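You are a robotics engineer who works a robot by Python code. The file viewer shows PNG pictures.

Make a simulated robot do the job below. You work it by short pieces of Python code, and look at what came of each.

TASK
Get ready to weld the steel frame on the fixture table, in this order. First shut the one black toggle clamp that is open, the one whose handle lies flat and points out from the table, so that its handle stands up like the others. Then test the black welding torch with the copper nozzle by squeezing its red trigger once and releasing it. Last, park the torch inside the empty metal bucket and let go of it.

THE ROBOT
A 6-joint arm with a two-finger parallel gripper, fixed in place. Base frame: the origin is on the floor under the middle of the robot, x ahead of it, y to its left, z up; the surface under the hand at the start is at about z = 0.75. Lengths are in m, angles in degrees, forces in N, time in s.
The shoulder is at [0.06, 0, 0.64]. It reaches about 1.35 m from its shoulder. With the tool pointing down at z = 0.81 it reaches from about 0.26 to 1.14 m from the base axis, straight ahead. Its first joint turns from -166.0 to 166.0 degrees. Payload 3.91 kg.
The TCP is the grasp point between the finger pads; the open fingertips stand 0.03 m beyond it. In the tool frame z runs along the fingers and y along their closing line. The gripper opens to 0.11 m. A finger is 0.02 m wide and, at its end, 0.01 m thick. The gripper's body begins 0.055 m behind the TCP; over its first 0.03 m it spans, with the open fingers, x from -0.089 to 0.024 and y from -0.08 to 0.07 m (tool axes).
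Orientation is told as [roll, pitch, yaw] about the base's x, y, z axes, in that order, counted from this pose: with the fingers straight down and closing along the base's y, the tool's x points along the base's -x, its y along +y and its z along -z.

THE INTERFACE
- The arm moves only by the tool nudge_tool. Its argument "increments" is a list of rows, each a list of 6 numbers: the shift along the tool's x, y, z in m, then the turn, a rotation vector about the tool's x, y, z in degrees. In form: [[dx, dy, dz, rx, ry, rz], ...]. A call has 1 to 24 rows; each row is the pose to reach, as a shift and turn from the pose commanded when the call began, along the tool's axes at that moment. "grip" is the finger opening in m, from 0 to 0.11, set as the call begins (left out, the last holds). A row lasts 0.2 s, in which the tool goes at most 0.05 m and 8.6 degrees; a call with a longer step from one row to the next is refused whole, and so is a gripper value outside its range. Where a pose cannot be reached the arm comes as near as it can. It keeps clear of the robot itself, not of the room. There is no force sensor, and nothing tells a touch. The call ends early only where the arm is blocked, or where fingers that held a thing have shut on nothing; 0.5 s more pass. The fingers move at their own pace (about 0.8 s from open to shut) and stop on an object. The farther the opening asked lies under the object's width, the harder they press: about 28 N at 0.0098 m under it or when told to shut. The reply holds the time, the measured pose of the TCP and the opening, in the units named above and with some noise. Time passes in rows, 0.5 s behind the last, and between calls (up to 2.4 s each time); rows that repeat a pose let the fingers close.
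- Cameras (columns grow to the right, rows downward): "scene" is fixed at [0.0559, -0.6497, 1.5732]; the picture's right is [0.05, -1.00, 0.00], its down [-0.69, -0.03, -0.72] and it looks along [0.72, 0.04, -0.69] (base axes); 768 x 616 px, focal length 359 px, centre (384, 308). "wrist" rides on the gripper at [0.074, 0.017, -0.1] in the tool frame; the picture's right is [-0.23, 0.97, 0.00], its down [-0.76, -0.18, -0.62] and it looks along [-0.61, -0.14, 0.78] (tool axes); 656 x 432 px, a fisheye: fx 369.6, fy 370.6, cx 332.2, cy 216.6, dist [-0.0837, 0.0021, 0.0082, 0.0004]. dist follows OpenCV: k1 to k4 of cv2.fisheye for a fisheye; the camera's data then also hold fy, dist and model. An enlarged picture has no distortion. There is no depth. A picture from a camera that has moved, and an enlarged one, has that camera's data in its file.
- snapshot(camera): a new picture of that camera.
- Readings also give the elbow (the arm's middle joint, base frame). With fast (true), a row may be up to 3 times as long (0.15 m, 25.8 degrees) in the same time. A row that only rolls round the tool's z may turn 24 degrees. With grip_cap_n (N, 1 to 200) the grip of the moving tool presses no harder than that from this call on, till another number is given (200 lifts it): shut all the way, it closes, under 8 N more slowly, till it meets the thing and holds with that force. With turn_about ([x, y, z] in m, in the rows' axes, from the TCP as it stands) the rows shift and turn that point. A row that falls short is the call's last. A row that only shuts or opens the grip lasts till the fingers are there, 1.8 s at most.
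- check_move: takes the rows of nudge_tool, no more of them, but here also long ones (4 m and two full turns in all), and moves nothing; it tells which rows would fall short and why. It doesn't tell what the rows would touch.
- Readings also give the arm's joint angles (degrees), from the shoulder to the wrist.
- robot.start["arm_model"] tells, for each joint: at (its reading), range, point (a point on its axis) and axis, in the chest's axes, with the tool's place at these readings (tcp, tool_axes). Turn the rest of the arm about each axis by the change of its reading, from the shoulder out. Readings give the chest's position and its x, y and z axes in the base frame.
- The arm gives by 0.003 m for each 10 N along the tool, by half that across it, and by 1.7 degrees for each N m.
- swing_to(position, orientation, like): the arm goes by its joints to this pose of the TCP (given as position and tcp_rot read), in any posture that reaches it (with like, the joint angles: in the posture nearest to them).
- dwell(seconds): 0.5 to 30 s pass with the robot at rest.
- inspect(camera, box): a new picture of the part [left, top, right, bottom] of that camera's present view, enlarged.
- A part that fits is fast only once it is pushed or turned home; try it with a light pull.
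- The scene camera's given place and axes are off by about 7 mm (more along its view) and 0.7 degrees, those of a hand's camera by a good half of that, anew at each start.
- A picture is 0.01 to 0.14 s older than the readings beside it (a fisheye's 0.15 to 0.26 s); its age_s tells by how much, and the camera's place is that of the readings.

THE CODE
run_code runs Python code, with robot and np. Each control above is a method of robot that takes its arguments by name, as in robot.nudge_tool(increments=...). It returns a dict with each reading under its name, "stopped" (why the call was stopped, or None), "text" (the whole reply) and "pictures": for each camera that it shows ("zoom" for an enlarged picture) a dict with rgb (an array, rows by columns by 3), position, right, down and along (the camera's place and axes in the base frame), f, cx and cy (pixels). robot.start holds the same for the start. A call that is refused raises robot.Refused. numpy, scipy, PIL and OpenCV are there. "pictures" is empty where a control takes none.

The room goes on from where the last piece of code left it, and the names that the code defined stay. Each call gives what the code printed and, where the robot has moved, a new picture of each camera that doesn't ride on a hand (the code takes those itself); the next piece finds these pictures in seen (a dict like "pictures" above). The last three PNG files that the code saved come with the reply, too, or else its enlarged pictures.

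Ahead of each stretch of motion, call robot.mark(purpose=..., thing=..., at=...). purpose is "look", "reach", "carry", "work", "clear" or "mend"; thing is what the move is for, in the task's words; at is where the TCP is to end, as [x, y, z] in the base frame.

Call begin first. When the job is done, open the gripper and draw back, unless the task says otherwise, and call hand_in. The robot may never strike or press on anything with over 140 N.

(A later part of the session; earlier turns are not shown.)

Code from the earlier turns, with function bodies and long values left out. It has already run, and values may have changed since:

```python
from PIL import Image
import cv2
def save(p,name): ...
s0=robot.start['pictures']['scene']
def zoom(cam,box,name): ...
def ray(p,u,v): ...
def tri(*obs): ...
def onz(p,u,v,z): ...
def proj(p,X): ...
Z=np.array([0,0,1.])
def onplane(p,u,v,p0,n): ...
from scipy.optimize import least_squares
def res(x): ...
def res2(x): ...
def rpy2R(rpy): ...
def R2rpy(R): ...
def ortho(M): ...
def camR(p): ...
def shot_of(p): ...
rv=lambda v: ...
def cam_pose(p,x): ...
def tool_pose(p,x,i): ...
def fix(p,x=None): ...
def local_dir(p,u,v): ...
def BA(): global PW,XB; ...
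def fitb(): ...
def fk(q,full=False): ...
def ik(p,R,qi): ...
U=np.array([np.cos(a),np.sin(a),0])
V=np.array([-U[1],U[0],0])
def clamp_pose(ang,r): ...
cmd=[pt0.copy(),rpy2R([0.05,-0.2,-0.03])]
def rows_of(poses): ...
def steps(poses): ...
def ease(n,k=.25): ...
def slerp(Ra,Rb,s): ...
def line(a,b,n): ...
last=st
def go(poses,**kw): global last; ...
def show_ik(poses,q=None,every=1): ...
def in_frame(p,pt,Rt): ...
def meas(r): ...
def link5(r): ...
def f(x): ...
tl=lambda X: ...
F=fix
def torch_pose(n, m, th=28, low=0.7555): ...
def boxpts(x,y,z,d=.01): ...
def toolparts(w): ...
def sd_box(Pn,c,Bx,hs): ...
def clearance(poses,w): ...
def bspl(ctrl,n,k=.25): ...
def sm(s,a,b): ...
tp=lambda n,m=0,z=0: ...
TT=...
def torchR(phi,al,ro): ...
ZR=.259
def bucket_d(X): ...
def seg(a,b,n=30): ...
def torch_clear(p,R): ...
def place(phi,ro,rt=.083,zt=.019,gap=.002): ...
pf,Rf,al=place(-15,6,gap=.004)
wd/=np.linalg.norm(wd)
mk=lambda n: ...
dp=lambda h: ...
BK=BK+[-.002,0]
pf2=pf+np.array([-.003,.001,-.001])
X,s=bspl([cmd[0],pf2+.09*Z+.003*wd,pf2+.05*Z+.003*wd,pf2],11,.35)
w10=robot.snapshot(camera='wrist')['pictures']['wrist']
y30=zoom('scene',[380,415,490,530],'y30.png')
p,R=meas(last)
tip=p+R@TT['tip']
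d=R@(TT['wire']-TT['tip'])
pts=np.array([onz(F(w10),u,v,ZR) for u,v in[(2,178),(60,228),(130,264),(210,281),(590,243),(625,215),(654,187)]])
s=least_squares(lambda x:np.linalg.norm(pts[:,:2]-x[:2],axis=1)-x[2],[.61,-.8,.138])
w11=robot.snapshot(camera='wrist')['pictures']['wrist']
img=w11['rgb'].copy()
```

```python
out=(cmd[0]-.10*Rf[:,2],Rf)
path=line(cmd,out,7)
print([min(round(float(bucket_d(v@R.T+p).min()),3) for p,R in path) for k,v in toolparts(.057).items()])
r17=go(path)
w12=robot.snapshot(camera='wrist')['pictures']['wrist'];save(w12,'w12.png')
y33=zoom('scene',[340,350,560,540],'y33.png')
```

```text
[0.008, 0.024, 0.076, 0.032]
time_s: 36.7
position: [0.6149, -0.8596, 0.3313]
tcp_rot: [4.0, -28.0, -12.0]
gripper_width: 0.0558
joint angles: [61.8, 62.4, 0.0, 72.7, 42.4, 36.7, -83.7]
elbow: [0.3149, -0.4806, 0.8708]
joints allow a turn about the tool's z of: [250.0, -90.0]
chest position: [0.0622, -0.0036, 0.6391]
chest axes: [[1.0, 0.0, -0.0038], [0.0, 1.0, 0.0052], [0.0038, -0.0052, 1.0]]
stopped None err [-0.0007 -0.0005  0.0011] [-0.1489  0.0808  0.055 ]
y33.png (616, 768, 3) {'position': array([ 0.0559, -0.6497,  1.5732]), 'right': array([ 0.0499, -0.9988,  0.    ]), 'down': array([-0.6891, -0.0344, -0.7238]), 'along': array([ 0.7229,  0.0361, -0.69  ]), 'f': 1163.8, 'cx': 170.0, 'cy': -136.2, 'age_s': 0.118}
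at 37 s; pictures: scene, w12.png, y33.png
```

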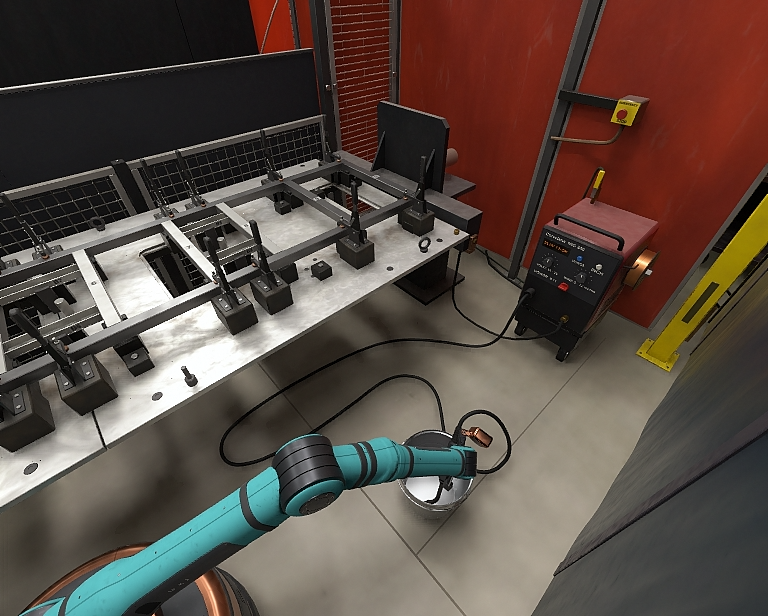

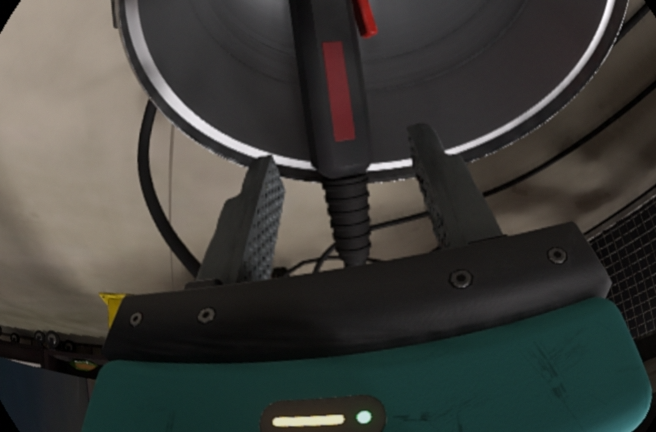

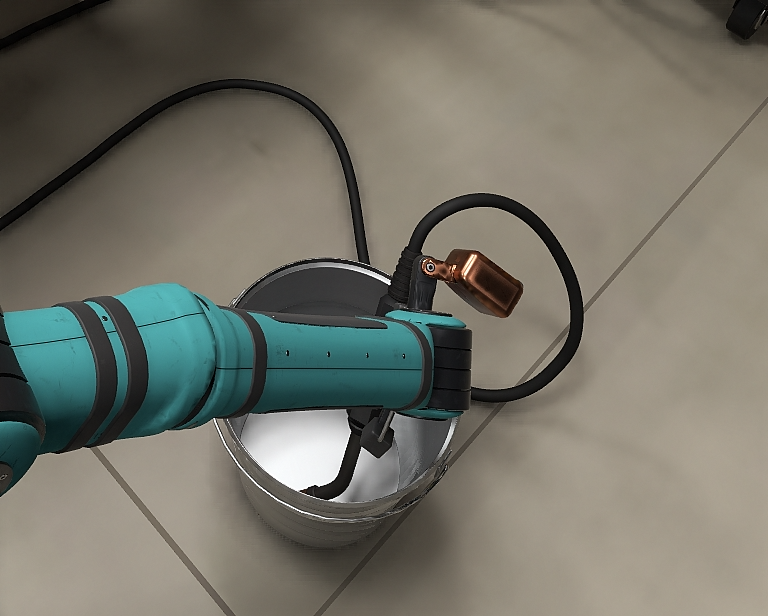

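```python
end=np.array([.60,-.64,.58])
robot.mark(purpose='clear',thing='black welding torch in the metal bucket',at=list(map(float,end)))
X,s=bspl([cmd[0],cmd[0]+np.array([-.04,.02,.13]),end],12,.3)
path=[(x,Rf) for x in X];print(steps(path).max(0));show_ik(path,every=4)
r18=go(path,grip=0.11)
y34=zoom('scene',[380,415,490,530],'y34.png')
y35=zoom('scene',[0,120,480,460],'y35.png')
d=np.abs(cv2.GaussianBlur(robot.snapshot(camera='scene')['pictures']['scene']['rgb'],(3,3),0).astype(int)-cv2.GaussianBlur(s0['rgb'],(3,3),0).astype(int)).max(2)
Image.fromarray(np.clip(d*4,0,255).astype(np.uint8)).save('diff.png')
```

```text
[0.0411 0.    ]
[ 0.614  -0.8582  0.3356] [ 62.  63.   0.  72.  42.  37. -84.] 0.0
[ 0.5926 -0.8044  0.4456] [ 61.  51.   0.  84.  42.  37. -83.] 0.0
[ 0.5953 -0.6831  0.5525] [ 57.  36.   0.  99.  42.  34. -80.] 0.0
[ 0.6  -0.64  0.58] [ 55.  32.   0. 103.  42.  33. -78.] 0.0
time_s: 39.9
position: [0.5997, -0.6399, 0.5814]
tcp_rot: [3.9, -27.9, -12.0]
gripper_width: 0.1101
joint angles: [55.1, 31.7, 0.0, 103.4, 42.0, 33.4, -77.4]
elbow: [0.2644, -0.2853, 1.1217]
joints allow a turn about the tool's z of: [250.0, -90.0]
chest position: [0.063, -0.003, 0.6399]
chest axes: [[1.0, 0.0001, -0.0034], [-0.0001, 1.0, 0.0035], [0.0034, -0.0035, 1.0]]
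stopped None err [-0.0003  0.0001  0.0014] [-0.049   0.1806  0.0617]
y34.png (616, 768, 3) {'position': array([ 0.0559, -0.6497,  1.5732]), 'right': array([ 0.0499, -0.9988,  0.    ]), 'down': array([-0.6891, -0.0344, -0.7238]), 'along': array([ 0.7229,  0.0361, -0.69  ]), 'f': 1922.8, 'cx': 110.8, 'cy': -573.1, 'age_s': 0.124}
y35.png (616, 768, 3) {'position': array([ 0.0559, -0.6497,  1.5732]), 'right': array([ 0.0499, -0.9988,  0.    ]), 'down': array([-0.6891, -0.0344, -0.7238]), 'along': array([ 0.7229,  0.0361, -0.69  ]), 'f': 574.3, 'cx': 614.4, 'cy': 336.8, 'age_s': 0.124}
at 40 s; pictures: scene, y34.png, y35.png, diff.png
```

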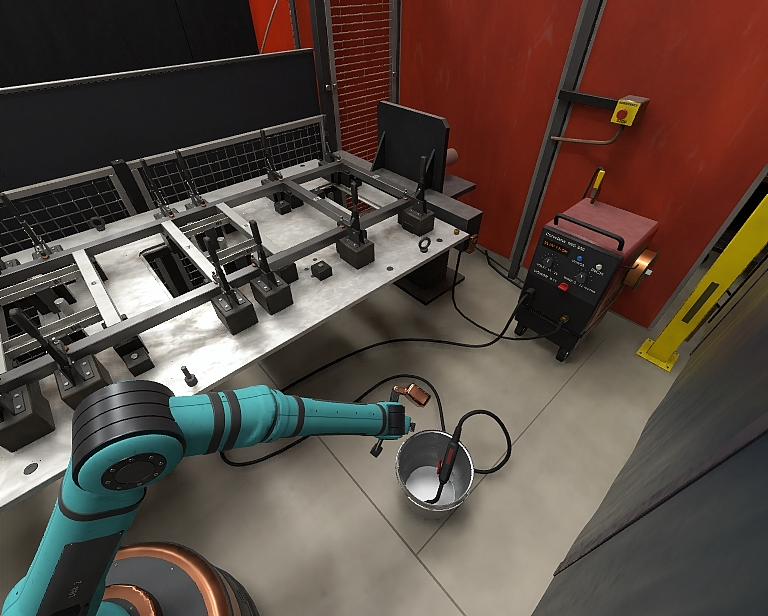

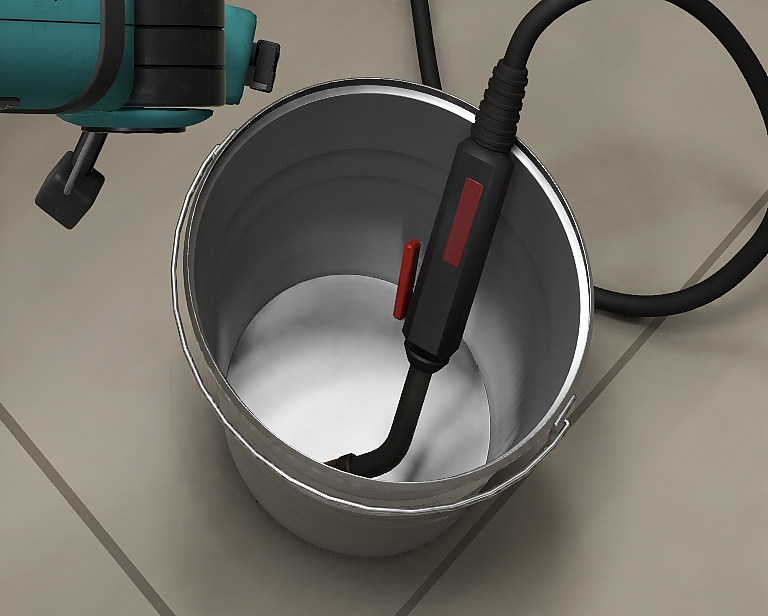

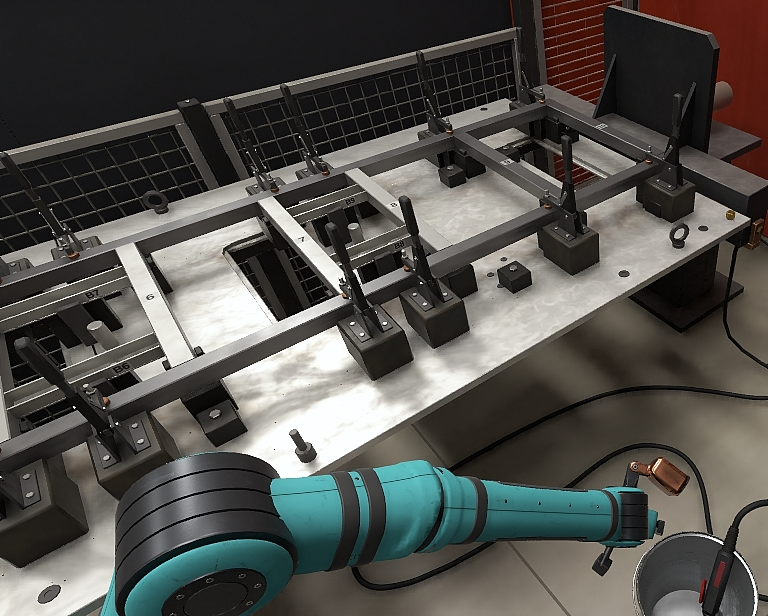

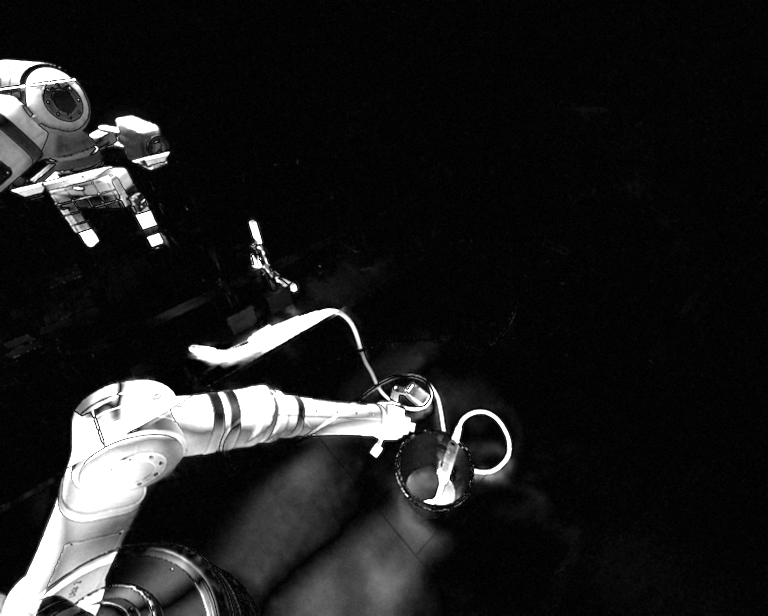

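```python
y36=zoom('scene',[190,212,290,292],'y36.png')
for nm,c in(('shut now',PW['Piv']-.015*V),('neighbour',PW['nPiv']-.015*V)):
    print(nm,[(a_,proj(F(y36),c+.181*(-np.cos(np.radians(a_))*U+np.sin(np.radians(a_))*Z)).round(1)) for a_ in(88,90,92)])
```

```text
y36.png (616, 768, 3) {'position': array([ 0.0559, -0.6497,  1.5732]), 'right': array([ 0.0499, -0.9988,  0.    ]), 'down': array([-0.6891, -0.0344, -0.7238]), 'along': array([ 0.7229,  0.0361, -0.69  ]), 'f': 2756.9, 'cx': 1489.9, 'cy': 738.1, 'age_s': 0.124}
shut now [(88, array([490.2,  83.9])), (90, array([481.8,  77.1])), (92, array([473.6,  70.9]))]
neighbour [(88, array([137.9, 214.1])), (90, array([130.2, 206.4])), (92, array([122.7, 199.3]))]
at 40 s; pictures: y36.png
```

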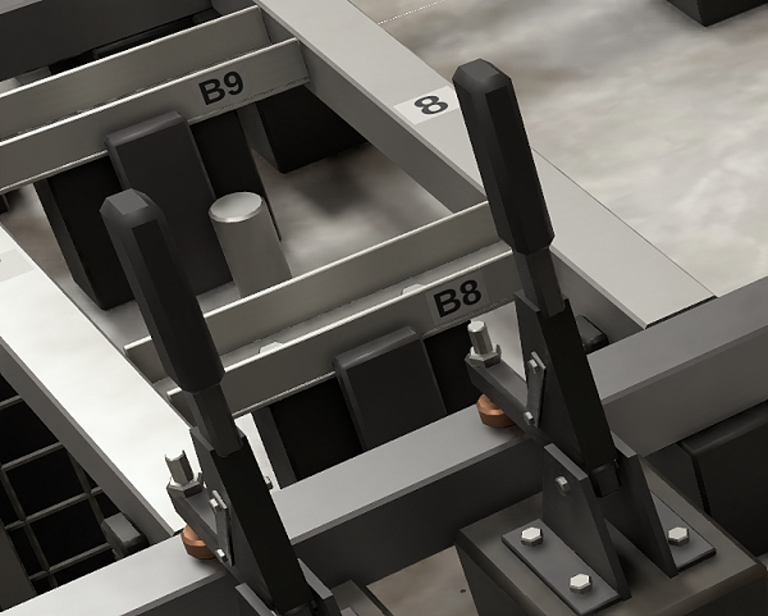

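Request:
hand_in()

```text
Handed in.
```

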